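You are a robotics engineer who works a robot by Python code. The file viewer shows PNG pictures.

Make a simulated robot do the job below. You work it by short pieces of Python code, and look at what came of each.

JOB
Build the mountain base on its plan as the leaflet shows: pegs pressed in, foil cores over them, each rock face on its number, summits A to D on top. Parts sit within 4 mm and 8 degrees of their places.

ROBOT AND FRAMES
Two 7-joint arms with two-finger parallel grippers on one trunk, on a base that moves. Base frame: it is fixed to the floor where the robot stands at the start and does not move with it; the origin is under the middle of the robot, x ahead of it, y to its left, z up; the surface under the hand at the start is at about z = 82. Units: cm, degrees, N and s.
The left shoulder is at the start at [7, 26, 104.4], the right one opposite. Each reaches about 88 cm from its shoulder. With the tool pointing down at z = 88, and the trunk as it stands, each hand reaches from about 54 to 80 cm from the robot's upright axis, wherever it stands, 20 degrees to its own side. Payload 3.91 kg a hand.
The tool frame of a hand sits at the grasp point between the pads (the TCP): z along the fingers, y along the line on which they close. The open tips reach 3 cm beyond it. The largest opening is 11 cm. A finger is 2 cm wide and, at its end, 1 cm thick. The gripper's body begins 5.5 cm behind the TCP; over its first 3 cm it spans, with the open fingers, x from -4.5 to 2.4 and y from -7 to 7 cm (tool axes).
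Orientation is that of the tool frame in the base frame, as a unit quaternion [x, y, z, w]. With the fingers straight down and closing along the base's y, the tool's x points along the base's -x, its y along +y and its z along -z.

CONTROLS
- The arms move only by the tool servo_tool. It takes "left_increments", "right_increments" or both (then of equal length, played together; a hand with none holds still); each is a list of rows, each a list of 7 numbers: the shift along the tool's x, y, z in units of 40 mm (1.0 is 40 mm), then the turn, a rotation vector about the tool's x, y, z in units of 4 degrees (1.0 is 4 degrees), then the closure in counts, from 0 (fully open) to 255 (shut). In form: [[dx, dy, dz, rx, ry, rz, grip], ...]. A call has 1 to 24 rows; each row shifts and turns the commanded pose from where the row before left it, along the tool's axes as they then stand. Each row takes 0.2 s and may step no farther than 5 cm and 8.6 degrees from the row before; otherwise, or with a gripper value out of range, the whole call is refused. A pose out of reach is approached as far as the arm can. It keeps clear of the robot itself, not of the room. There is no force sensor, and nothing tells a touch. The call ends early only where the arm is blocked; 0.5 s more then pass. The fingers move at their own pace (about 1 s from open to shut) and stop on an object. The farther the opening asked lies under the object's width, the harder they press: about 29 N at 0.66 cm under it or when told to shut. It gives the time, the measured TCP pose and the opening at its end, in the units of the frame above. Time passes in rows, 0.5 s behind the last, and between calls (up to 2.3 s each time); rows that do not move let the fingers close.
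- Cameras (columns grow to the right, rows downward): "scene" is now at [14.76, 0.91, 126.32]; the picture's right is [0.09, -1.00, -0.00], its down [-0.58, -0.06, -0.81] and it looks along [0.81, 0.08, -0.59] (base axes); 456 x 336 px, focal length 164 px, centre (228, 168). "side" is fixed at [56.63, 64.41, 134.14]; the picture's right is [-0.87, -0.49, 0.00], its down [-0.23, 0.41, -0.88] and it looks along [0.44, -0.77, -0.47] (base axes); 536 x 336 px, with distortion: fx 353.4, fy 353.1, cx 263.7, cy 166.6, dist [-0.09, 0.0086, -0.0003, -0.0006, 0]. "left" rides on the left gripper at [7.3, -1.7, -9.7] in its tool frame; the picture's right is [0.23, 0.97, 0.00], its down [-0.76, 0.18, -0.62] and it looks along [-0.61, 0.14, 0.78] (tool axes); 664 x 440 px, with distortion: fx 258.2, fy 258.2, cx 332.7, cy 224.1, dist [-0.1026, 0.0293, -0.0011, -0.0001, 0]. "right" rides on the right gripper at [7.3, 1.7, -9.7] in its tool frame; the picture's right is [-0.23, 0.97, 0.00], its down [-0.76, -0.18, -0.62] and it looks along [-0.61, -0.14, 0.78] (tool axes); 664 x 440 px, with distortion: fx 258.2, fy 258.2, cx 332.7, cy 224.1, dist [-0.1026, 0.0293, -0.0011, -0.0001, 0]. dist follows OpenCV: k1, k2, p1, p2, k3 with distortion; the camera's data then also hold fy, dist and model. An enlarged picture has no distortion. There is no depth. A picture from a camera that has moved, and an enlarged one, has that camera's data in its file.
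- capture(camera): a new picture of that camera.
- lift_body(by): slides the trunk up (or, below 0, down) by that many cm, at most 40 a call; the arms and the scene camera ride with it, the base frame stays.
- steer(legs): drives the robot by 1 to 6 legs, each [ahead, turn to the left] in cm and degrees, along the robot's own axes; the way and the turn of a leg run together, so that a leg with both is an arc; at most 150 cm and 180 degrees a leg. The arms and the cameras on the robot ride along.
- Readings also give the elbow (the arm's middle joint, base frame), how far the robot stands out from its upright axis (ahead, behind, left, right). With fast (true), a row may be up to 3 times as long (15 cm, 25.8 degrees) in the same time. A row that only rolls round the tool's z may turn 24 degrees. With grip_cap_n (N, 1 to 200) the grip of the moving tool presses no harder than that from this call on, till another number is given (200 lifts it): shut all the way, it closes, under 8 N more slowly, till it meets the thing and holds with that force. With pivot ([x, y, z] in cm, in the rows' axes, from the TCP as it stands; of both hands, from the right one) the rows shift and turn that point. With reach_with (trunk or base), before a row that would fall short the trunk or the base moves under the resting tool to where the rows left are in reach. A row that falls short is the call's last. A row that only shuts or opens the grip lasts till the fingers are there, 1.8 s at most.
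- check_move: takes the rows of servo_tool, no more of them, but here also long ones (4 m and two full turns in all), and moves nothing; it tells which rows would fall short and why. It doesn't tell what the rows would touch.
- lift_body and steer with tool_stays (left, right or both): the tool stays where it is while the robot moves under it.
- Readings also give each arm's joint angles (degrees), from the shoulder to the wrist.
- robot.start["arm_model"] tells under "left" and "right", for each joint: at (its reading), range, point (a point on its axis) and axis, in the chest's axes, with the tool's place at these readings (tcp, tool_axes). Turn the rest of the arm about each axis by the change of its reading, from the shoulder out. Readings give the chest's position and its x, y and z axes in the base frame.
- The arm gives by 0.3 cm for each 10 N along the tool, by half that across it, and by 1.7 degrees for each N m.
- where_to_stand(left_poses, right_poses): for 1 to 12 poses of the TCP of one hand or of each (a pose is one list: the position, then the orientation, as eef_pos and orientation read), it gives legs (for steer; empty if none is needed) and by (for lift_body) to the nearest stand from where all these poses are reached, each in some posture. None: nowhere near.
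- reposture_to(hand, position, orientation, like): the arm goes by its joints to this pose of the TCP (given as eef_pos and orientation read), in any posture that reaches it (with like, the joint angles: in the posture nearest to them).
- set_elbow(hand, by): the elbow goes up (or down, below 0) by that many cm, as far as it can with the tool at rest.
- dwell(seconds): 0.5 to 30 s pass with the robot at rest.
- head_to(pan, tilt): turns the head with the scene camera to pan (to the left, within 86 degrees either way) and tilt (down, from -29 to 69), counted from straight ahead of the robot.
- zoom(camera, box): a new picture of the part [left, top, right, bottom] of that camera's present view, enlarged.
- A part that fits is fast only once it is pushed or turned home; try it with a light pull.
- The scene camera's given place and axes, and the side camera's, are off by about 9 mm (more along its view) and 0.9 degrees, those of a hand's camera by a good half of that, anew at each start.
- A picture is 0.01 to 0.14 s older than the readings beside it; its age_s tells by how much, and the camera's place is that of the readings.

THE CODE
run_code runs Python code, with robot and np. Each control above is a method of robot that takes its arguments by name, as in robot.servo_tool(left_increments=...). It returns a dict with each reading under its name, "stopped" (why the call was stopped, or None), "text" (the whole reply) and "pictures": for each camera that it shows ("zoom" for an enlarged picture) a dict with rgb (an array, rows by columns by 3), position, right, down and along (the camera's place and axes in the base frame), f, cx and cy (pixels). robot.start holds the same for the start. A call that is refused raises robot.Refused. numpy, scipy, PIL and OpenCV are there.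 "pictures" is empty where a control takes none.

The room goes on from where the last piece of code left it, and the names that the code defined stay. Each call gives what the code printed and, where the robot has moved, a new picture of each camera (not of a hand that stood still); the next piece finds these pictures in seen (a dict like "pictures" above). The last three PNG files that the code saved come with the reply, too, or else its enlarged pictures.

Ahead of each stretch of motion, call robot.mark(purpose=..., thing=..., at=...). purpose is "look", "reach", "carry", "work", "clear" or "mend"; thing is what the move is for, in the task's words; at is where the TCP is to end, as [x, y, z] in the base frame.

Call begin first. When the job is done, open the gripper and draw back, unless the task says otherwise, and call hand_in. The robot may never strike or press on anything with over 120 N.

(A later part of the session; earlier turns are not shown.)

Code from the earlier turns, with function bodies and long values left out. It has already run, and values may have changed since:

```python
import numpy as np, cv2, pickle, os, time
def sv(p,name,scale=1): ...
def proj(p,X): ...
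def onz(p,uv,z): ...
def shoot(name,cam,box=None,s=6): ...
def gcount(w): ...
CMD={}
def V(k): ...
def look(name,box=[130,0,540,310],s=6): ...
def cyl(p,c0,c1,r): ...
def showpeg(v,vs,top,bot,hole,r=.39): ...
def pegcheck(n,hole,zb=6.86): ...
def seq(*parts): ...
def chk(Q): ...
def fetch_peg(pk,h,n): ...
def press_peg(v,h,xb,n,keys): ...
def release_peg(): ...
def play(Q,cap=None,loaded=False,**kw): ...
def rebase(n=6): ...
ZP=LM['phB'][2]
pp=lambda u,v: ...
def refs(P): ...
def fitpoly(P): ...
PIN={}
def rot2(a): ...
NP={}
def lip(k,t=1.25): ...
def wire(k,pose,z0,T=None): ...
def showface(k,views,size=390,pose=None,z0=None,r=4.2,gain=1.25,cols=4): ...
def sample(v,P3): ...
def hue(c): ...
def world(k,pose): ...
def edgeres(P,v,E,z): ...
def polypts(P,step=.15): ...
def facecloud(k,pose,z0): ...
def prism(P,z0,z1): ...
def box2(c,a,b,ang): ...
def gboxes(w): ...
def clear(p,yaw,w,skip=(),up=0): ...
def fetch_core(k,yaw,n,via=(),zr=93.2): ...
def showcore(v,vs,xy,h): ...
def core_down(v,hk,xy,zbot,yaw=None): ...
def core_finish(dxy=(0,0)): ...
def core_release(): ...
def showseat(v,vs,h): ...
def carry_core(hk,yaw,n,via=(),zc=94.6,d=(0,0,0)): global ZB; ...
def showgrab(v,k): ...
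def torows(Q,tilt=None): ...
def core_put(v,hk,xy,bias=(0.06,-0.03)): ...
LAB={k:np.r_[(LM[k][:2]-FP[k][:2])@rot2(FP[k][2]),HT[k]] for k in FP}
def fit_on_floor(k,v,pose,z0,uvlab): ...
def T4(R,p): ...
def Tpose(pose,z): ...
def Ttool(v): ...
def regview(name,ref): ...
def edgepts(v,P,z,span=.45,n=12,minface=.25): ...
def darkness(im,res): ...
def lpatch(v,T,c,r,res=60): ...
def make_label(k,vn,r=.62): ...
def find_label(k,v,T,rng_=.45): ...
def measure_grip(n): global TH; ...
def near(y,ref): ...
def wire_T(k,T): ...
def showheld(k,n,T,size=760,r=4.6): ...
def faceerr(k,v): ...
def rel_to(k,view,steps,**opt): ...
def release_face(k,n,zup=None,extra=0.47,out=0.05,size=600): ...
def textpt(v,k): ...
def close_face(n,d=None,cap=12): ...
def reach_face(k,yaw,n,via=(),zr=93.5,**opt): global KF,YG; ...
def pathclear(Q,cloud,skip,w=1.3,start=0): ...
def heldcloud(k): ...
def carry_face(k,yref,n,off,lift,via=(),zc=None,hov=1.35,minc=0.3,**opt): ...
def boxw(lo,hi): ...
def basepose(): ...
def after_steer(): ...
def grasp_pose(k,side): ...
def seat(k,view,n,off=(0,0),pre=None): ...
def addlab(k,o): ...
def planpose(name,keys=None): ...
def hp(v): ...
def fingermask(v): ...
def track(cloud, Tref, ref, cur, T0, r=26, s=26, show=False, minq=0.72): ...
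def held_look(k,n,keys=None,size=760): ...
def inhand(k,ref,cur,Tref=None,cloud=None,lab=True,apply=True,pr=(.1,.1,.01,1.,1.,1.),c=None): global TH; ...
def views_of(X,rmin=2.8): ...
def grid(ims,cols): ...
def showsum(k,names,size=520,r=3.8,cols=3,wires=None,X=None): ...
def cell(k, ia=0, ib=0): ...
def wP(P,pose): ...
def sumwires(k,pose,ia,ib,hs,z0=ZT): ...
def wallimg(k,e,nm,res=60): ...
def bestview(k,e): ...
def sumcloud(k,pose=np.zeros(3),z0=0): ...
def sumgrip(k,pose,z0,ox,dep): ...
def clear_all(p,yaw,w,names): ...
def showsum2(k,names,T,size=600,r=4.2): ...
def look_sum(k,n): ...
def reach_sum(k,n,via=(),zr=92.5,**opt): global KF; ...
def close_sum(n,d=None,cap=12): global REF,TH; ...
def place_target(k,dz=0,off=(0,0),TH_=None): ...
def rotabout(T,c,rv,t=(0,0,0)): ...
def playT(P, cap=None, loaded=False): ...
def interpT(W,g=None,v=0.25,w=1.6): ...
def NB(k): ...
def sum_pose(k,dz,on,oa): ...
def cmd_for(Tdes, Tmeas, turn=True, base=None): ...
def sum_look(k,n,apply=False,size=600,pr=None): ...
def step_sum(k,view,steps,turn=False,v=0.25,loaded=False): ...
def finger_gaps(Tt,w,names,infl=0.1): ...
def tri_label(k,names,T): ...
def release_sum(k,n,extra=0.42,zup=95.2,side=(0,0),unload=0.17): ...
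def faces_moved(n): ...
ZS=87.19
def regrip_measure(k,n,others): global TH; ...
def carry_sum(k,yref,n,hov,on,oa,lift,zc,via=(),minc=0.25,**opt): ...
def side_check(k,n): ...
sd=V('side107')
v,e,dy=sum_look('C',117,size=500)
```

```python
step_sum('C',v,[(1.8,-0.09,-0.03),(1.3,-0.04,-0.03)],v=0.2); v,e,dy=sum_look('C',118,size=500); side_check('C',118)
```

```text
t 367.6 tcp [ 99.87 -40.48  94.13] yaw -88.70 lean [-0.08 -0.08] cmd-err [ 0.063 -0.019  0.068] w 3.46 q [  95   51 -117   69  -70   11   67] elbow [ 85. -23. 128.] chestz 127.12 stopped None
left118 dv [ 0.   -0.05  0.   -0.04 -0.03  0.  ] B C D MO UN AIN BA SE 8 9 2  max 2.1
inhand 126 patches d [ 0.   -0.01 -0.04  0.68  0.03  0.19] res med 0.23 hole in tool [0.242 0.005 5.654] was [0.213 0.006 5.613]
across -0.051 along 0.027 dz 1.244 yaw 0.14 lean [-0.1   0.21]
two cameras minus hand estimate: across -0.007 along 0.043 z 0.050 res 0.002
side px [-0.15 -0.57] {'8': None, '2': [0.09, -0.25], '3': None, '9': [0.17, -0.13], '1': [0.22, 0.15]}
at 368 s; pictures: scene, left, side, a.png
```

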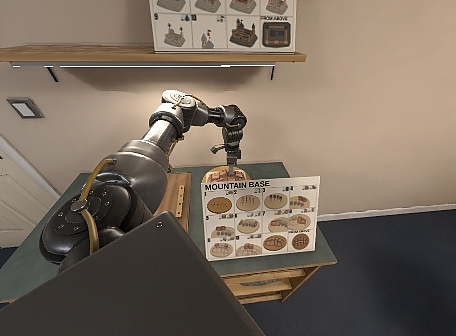

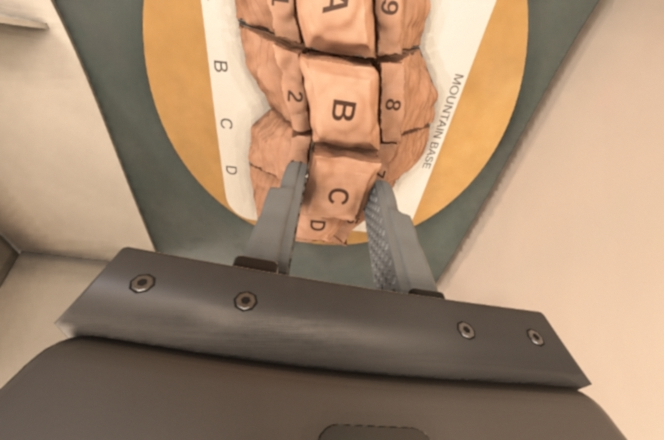

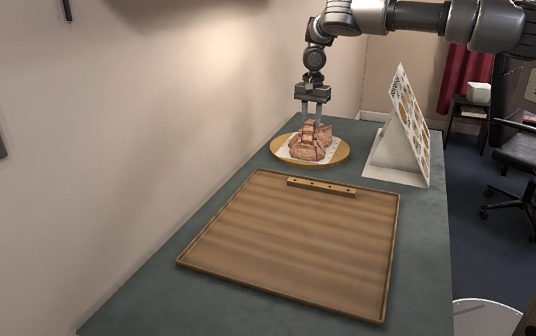

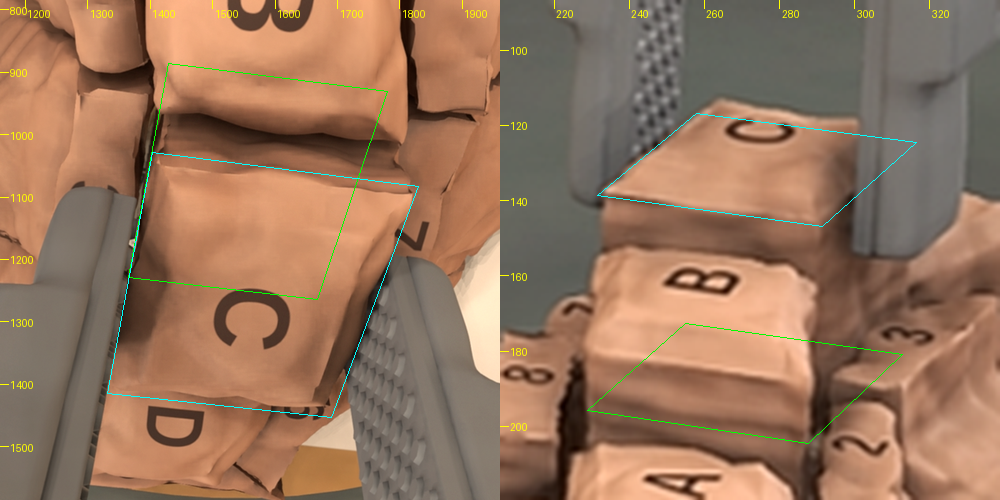

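```python
playT(interpT([(CMD['p']-[0,0,e[2]+0.05-0.85],CMD['R'])],v=0.16)); v,e,dy=sum_look('C',119,size=500)
if e[2]<0.93:
    os.replace('a.png','b.png'); playT(interpT([(CMD['p']-[0,0,e[2]+0.05+0.14],CMD['R'])],v=0.22)); v,e,dy=sum_look('C',120,size=500); side_check('C',120)
```

```text
t 368.6 tcp [ 99.95 -40.5   93.75] yaw -88.70 lean [-0.08 -0.08] cmd-err [ 0.143 -0.039  0.133] w 3.46 q [  95   51 -117   68  -69   11   67] elbow [ 85. -23. 128.] chestz 127.12 stopped None
left119 dv [ 0.04 -0.05  0.03 -0.02  0.11  0.03] B C D MO UN AIN BA SE 6 8 2  max 1.5
inhand 114 patches d [ 0.   -0.01 -0.03  0.78 -0.05  0.21] res med 0.20 hole in tool [0.253 0.009 5.648] was [0.213 0.006 5.613]
across 0.073 along 0.041 dz 0.813 yaw 0.15 lean [-0.15  0.12]
t 369.8 tcp [100.01 -40.45  92.78] yaw -88.70 lean [0. 0.] cmd-err [0.203 0.011 0.166] w 3.46 q [  94   50 -117   68  -68   11   66] elbow [ 86. -23. 127.] chestz 127.06 stopped None
left120 dv [-0.02 -0.04 -0.02 -0.01  0.03  0.05] B C D MO UN AIN BA SE 6 8 2  max 1.6
inhand 104 patches d [ 0.   -0.01 -0.03  0.78  0.09  0.14] res med 0.19 hole in tool [ 0.252 -0.001  5.646] was [0.213 0.006 5.613]
across 0.072 along 0.117 dz -0.058 yaw 0.11 lean [-0.1   0.06]
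two cameras minus hand estimate: across -0.007 along 0.036 z 0.040 res 0.001
side px [-0.11 -0.43] {'8': None, '2': [0.09, -0.24], '3': None, '9': [0.17, -0.13], '1': [0.23, 0.16]}
at 370 s; pictures: scene, left, side, b.png, a.png
```

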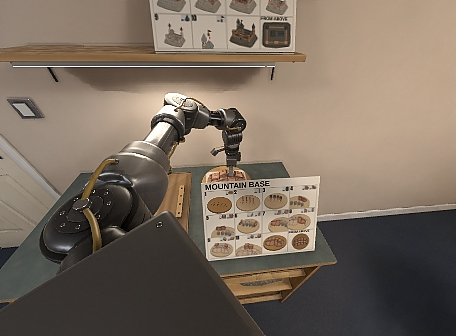

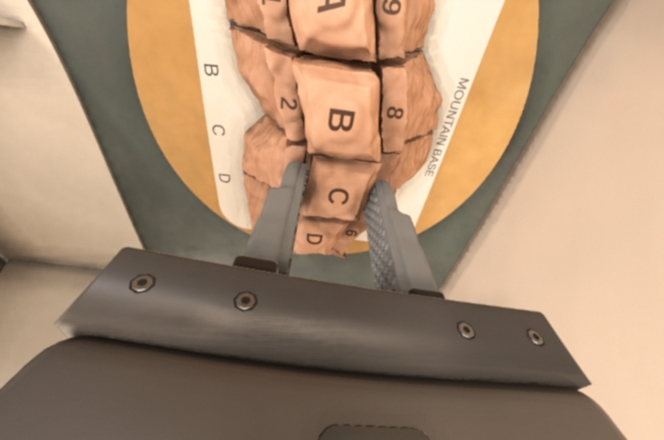

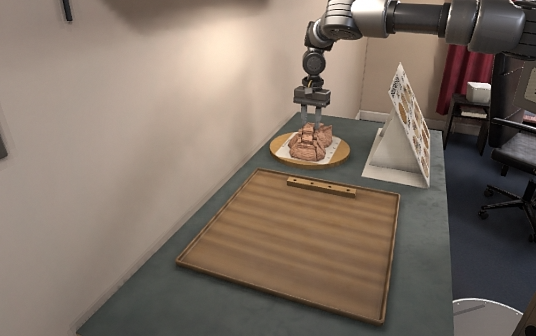

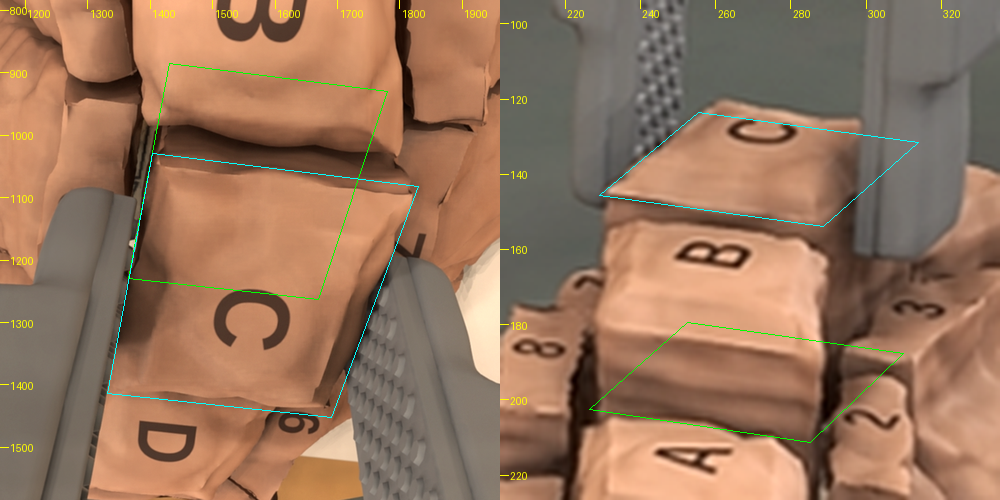

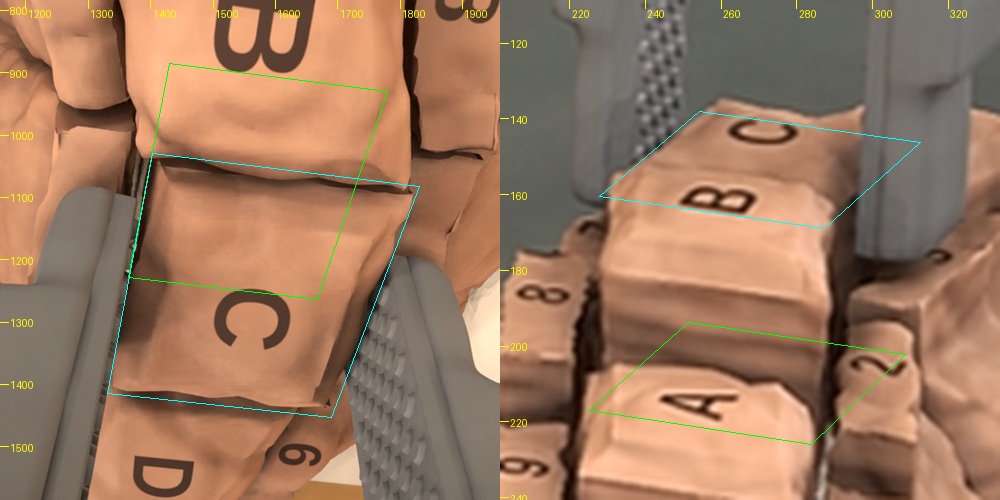

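```python
release_sum('C',121,extra=0.6,zup=98.0,unload=0.1)
look('left122',[60,0,600,300]); shoot('side122','side',[262,112,358,175]); v=planpose('left122')
for k in [str(i) for i in range(1,11)]+list('ABCD'):
    T=Tpose(np.r_[PIN[k],NP[k]],ZS if k in 'ABCD' else ZP); X0=T[:3,:3]@LAB[k]+T[:3,3]; r_=[]
    for nm in ('left122','side122'):
        v_=V(nm); u=proj(v_,X0)[0]; hh,ww=v_['rgb'].shape[:2]
        if not(15<u[0]<ww-15 and 15<u[1]<hh-15): continue
        uv,q=find_label(k,v_,T,rng_=.6)
        if uv is not None and q>.8: r_.append((nm[:4],(onz(v_,uv,X0[2])[0]-X0)[:2].round(2).tolist(),round(float(q),2)))
    print(k,r_)
sv(cv2.resize(V('side122')['rgb'],None,fx=2.4,fy=2.4,interpolation=cv2.INTER_CUBIC),'b.png')
```

```text
t 372.1 tcp [ 99.93 -40.42  98.06] yaw -88.70 lean [-0.08  0.08] cmd-err [0.123 0.041 0.06 ] w 4.57 q [ 100   52 -116   71  -74   12   67] elbow [ 85. -22. 130.] chestz 127.23 stopped None
left121 dv [-0.03  0.03  0.02 -0.02  0.01  0.05] B C D MO UN AIN BA SE 6 7 8 9 1 2  max 1.7
label off its place [0.039 0.141 0.01 ] across 0.04 along 0.14 res 0.00
left122 dv [-0.03  0.02  0.02 -0.03  0.02  0.05] B C D MO UN AIN BA SE 6 7 8 9 1 2  max 1.9
1 [('left', [-0.1, 0.1], 0.99), ('side', [-0.13, 0.14], 0.88)]
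2 [('left', [-0.14, -0.03], 0.99), ('side', [-0.14, -0.04], 0.88)]
3 [('left', [-0.18, -0.02], 1.0), ('side', [-0.17, -0.04], 0.84)]
4 []
5 []
6 [('left', [0.11, -0.02], 0.99)]
7 [('left', [0.09, 0.01], 0.96)]
8 [('left', [0.09, 0.07], 0.99), ('side', [0.07, 0.09], 0.82)]
9 [('left', [0.11, 0.06], 0.97), ('side', [0.1, 0.07], 0.86)]
10 []
A [('left', [0.05, -0.02], 0.88), ('side', [0.03, -0.0], 0.84)]
B [('left', [-0.07, -0.0], 0.99), ('side', [-0.04, -0.07], 0.88)]
C [('left', [0.04, 0.14], 0.99), ('side', [0.04, 0.13], 0.9)]
D [('left', [0.04, 0.05], 0.99)]
at 372 s; pictures: scene, left, side, a.png, b.png
```

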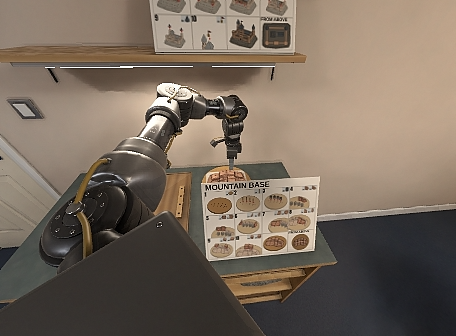

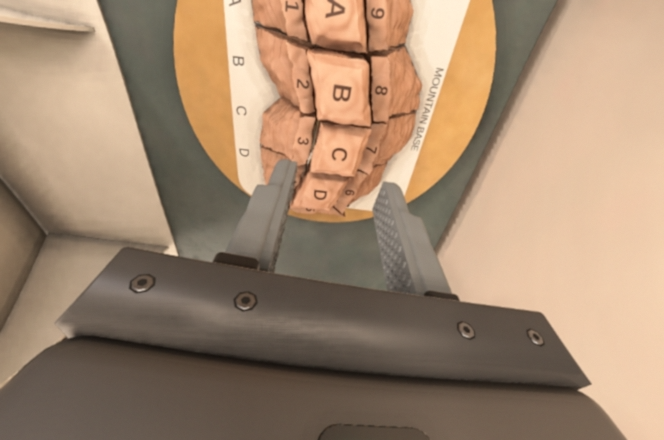

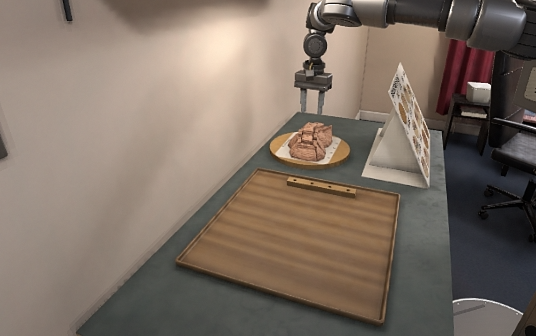

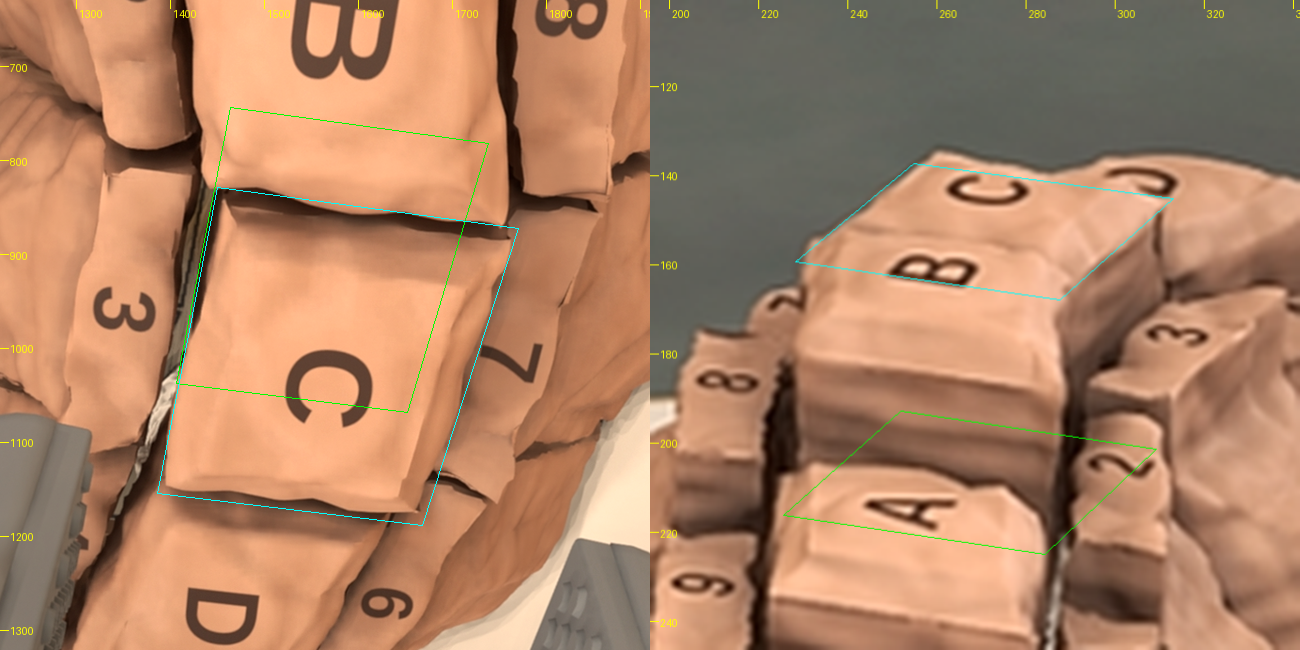

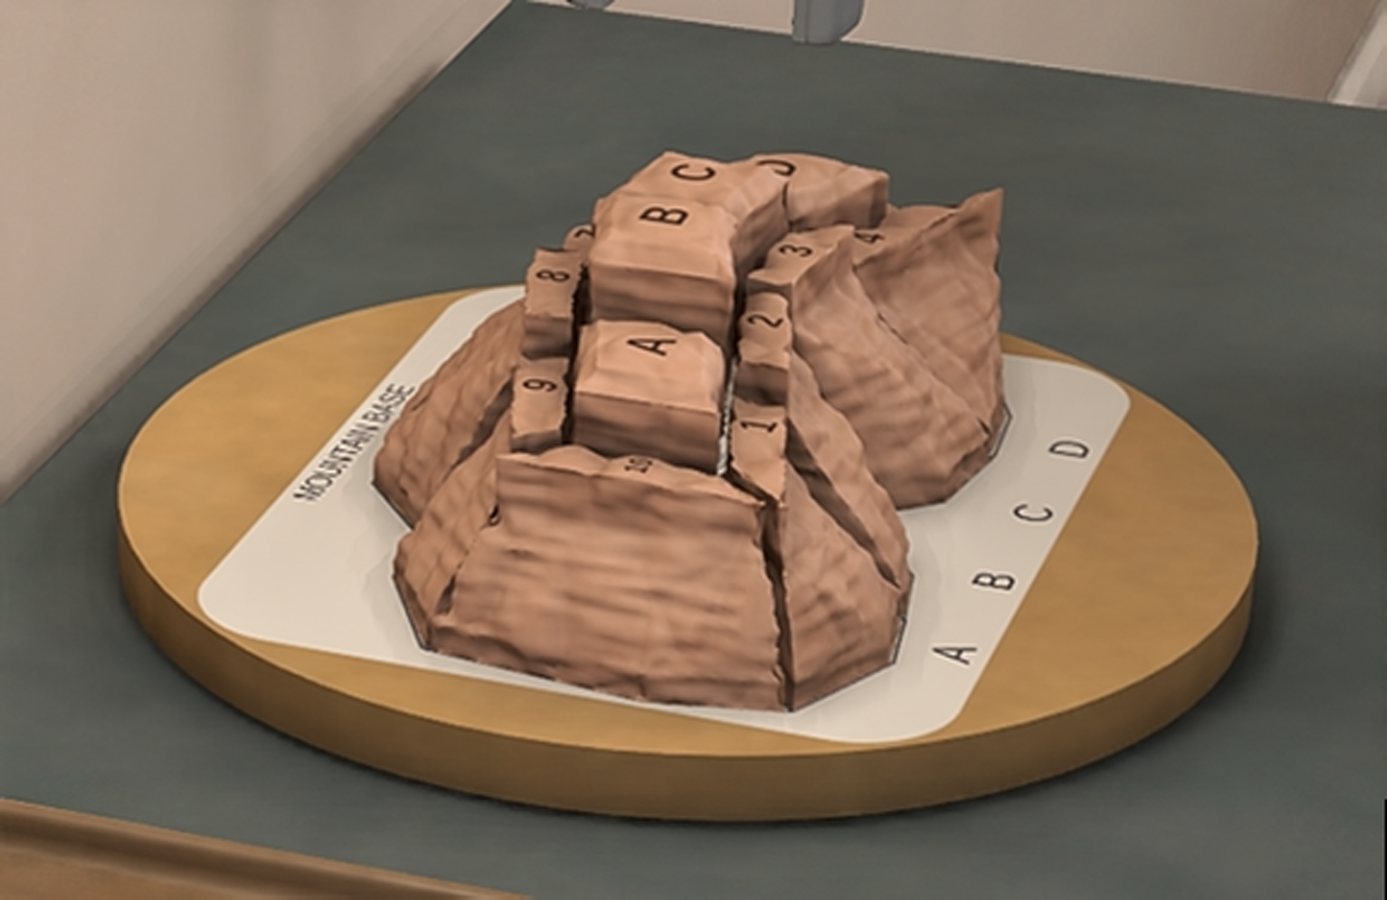

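```python
robot.mark(purpose='clear',thing='mountain base',at=[90.0,-12.0,98.0])
play(chk(seq(('go',[(90,-12,98.0,None,0)],dict(v=3.5,acc=1.2)))))
shoot('side123','side',[262,112,358,175]); sd=V('side123'); s0=V('side122')
print('picture change on the model',np.abs(cv2.GaussianBlur(sd['rgb'].astype(float),(0,0),1.5)-cv2.GaussianBlur(s0['rgb'].astype(float),(0,0),1.5))[70:300,150:420].mean().round(2))
for k in ['1','2','3','4','8','9','10','A','B','C']:
    T=Tpose(np.r_[PIN[k],NP[k]],ZS if k in 'ABCD' else ZP); X0=T[:3,:3]@LAB[k]+T[:3,3]; uv,q=find_label(k,sd,T,rng_=.6)
    if uv is not None: print(k,(onz(sd,uv,X0[2])[0]-X0)[:2].round(2),round(float(q),2),end=' | ')
sv(cv2.resize(sd['rgb'],None,fx=2.0,fy=2.0,interpolation=cv2.INTER_CUBIC),'a.png')
```

```text
11 rows row 9, 10, 11 (row 9: joint 5 at its end ; short by 2.9 cm and 0.0 degrees
Traceback (most recent call last):
  File "code191", line 2, in <module>
    play(chk(seq(('go',[(90,-12,98.0,None,0)],dict(v=3.5,acc=1.2)))))
         ~~~^^^^^^^^^^^^^^^^^^^^^^^^^^^^^^^^^^^^^^^^^^^^^^^^^^^^^^^^
  File "code44", line 13, in chk
    t=robot.check_move(left_increments=torows(Q[idx]))['text']; print(len(Q),'rows',short(t)); assert t.startswith('every'); return Q
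                                                                                                      ~~~~~~~~~~~~^^^^^^^^^
AssertionError
at 372 s; pictures: scene, side
```

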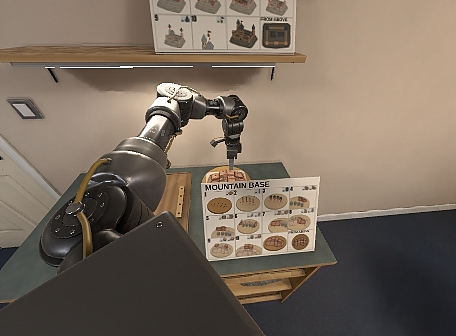

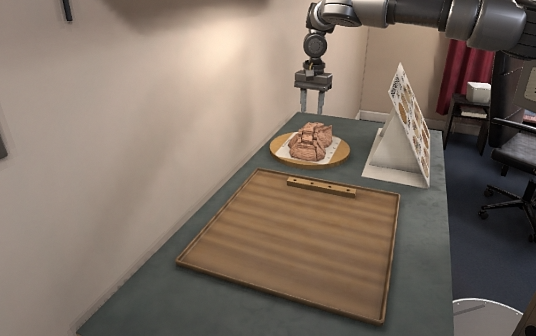

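```python
robot.mark(purpose='clear',thing='mountain base',at=[93.0,-12.0,96.5])
play(chk(seq(('go',[(96.5,-26,97.8,None,gcount(8)),(93,-12,96.5,None,0)],dict(v=3.5,acc=1.2,r=4)))))
shoot('side123','side',[262,112,358,175]); sd=V('side123')
for k in ['1','2','3','4','8','9','10','A','B','C']:
    T=Tpose(np.r_[PIN[k],NP[k]],ZS if k in 'ABCD' else ZP); X0=T[:3,:3]@LAB[k]+T[:3,3]; uv,q=find_label(k,sd,T,rng_=.6)
    if uv is not None: print(k,(onz(sd,uv,X0[2])[0]-X0)[:2].round(2),round(float(q),2),end=' | ')
sv(cv2.resize(sd['rgb'],None,fx=2.0,fy=2.0,interpolation=cv2.INTER_CUBIC),'a.png')
```

```text
11 rows ok
t 374.7 tcp [ 93.06 -12.06  96.58] yaw -88.38 lean [ 0.24 -0.08] cmd-err [ 0.06 -0.06  0.08] w 10.73 q [ 108   95 -114   94  -84   -2   48] elbow [ 75.   3. 126.] chestz 127.13 stopped None
1 [ 0.11 -0.57] 0.39 | 2 [-0.34 -0.34] 0.35 | 3 [-0.1  -0.45] 0.25 | 4 [-0.08 -0.03] 0.67 | 8 [0.07 0.09] 0.82 | 9 [0.1  0.07] 0.86 | 10 [-0.04  0.14] 0.58 | A [ 0.03 -0.  ] 0.84 | B [-0.58  0.1 ] 0.23 |
at 375 s; pictures: scene, left, side, a.png
```

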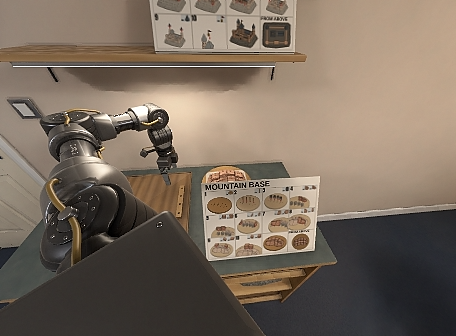

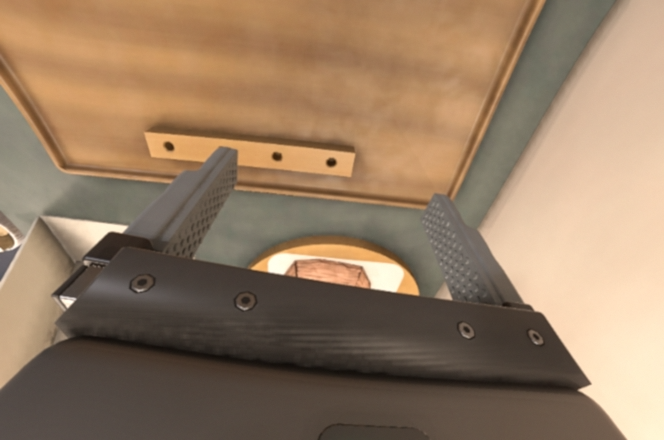

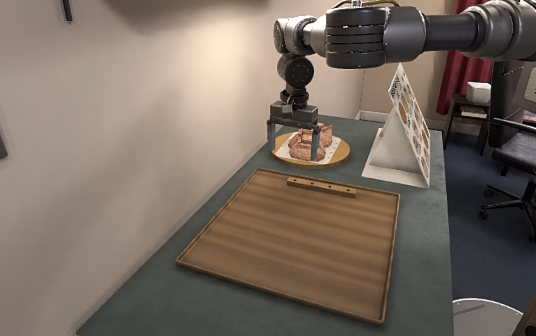

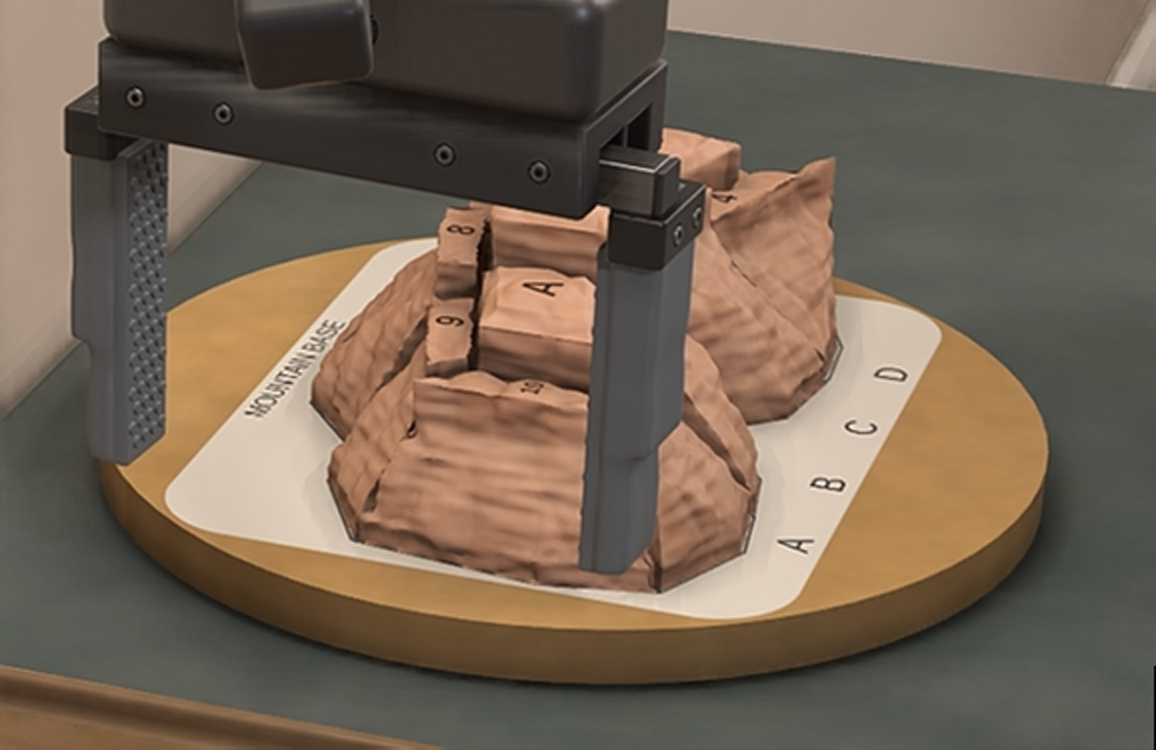

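Request:
hand_in()

```text
Handed in.
```

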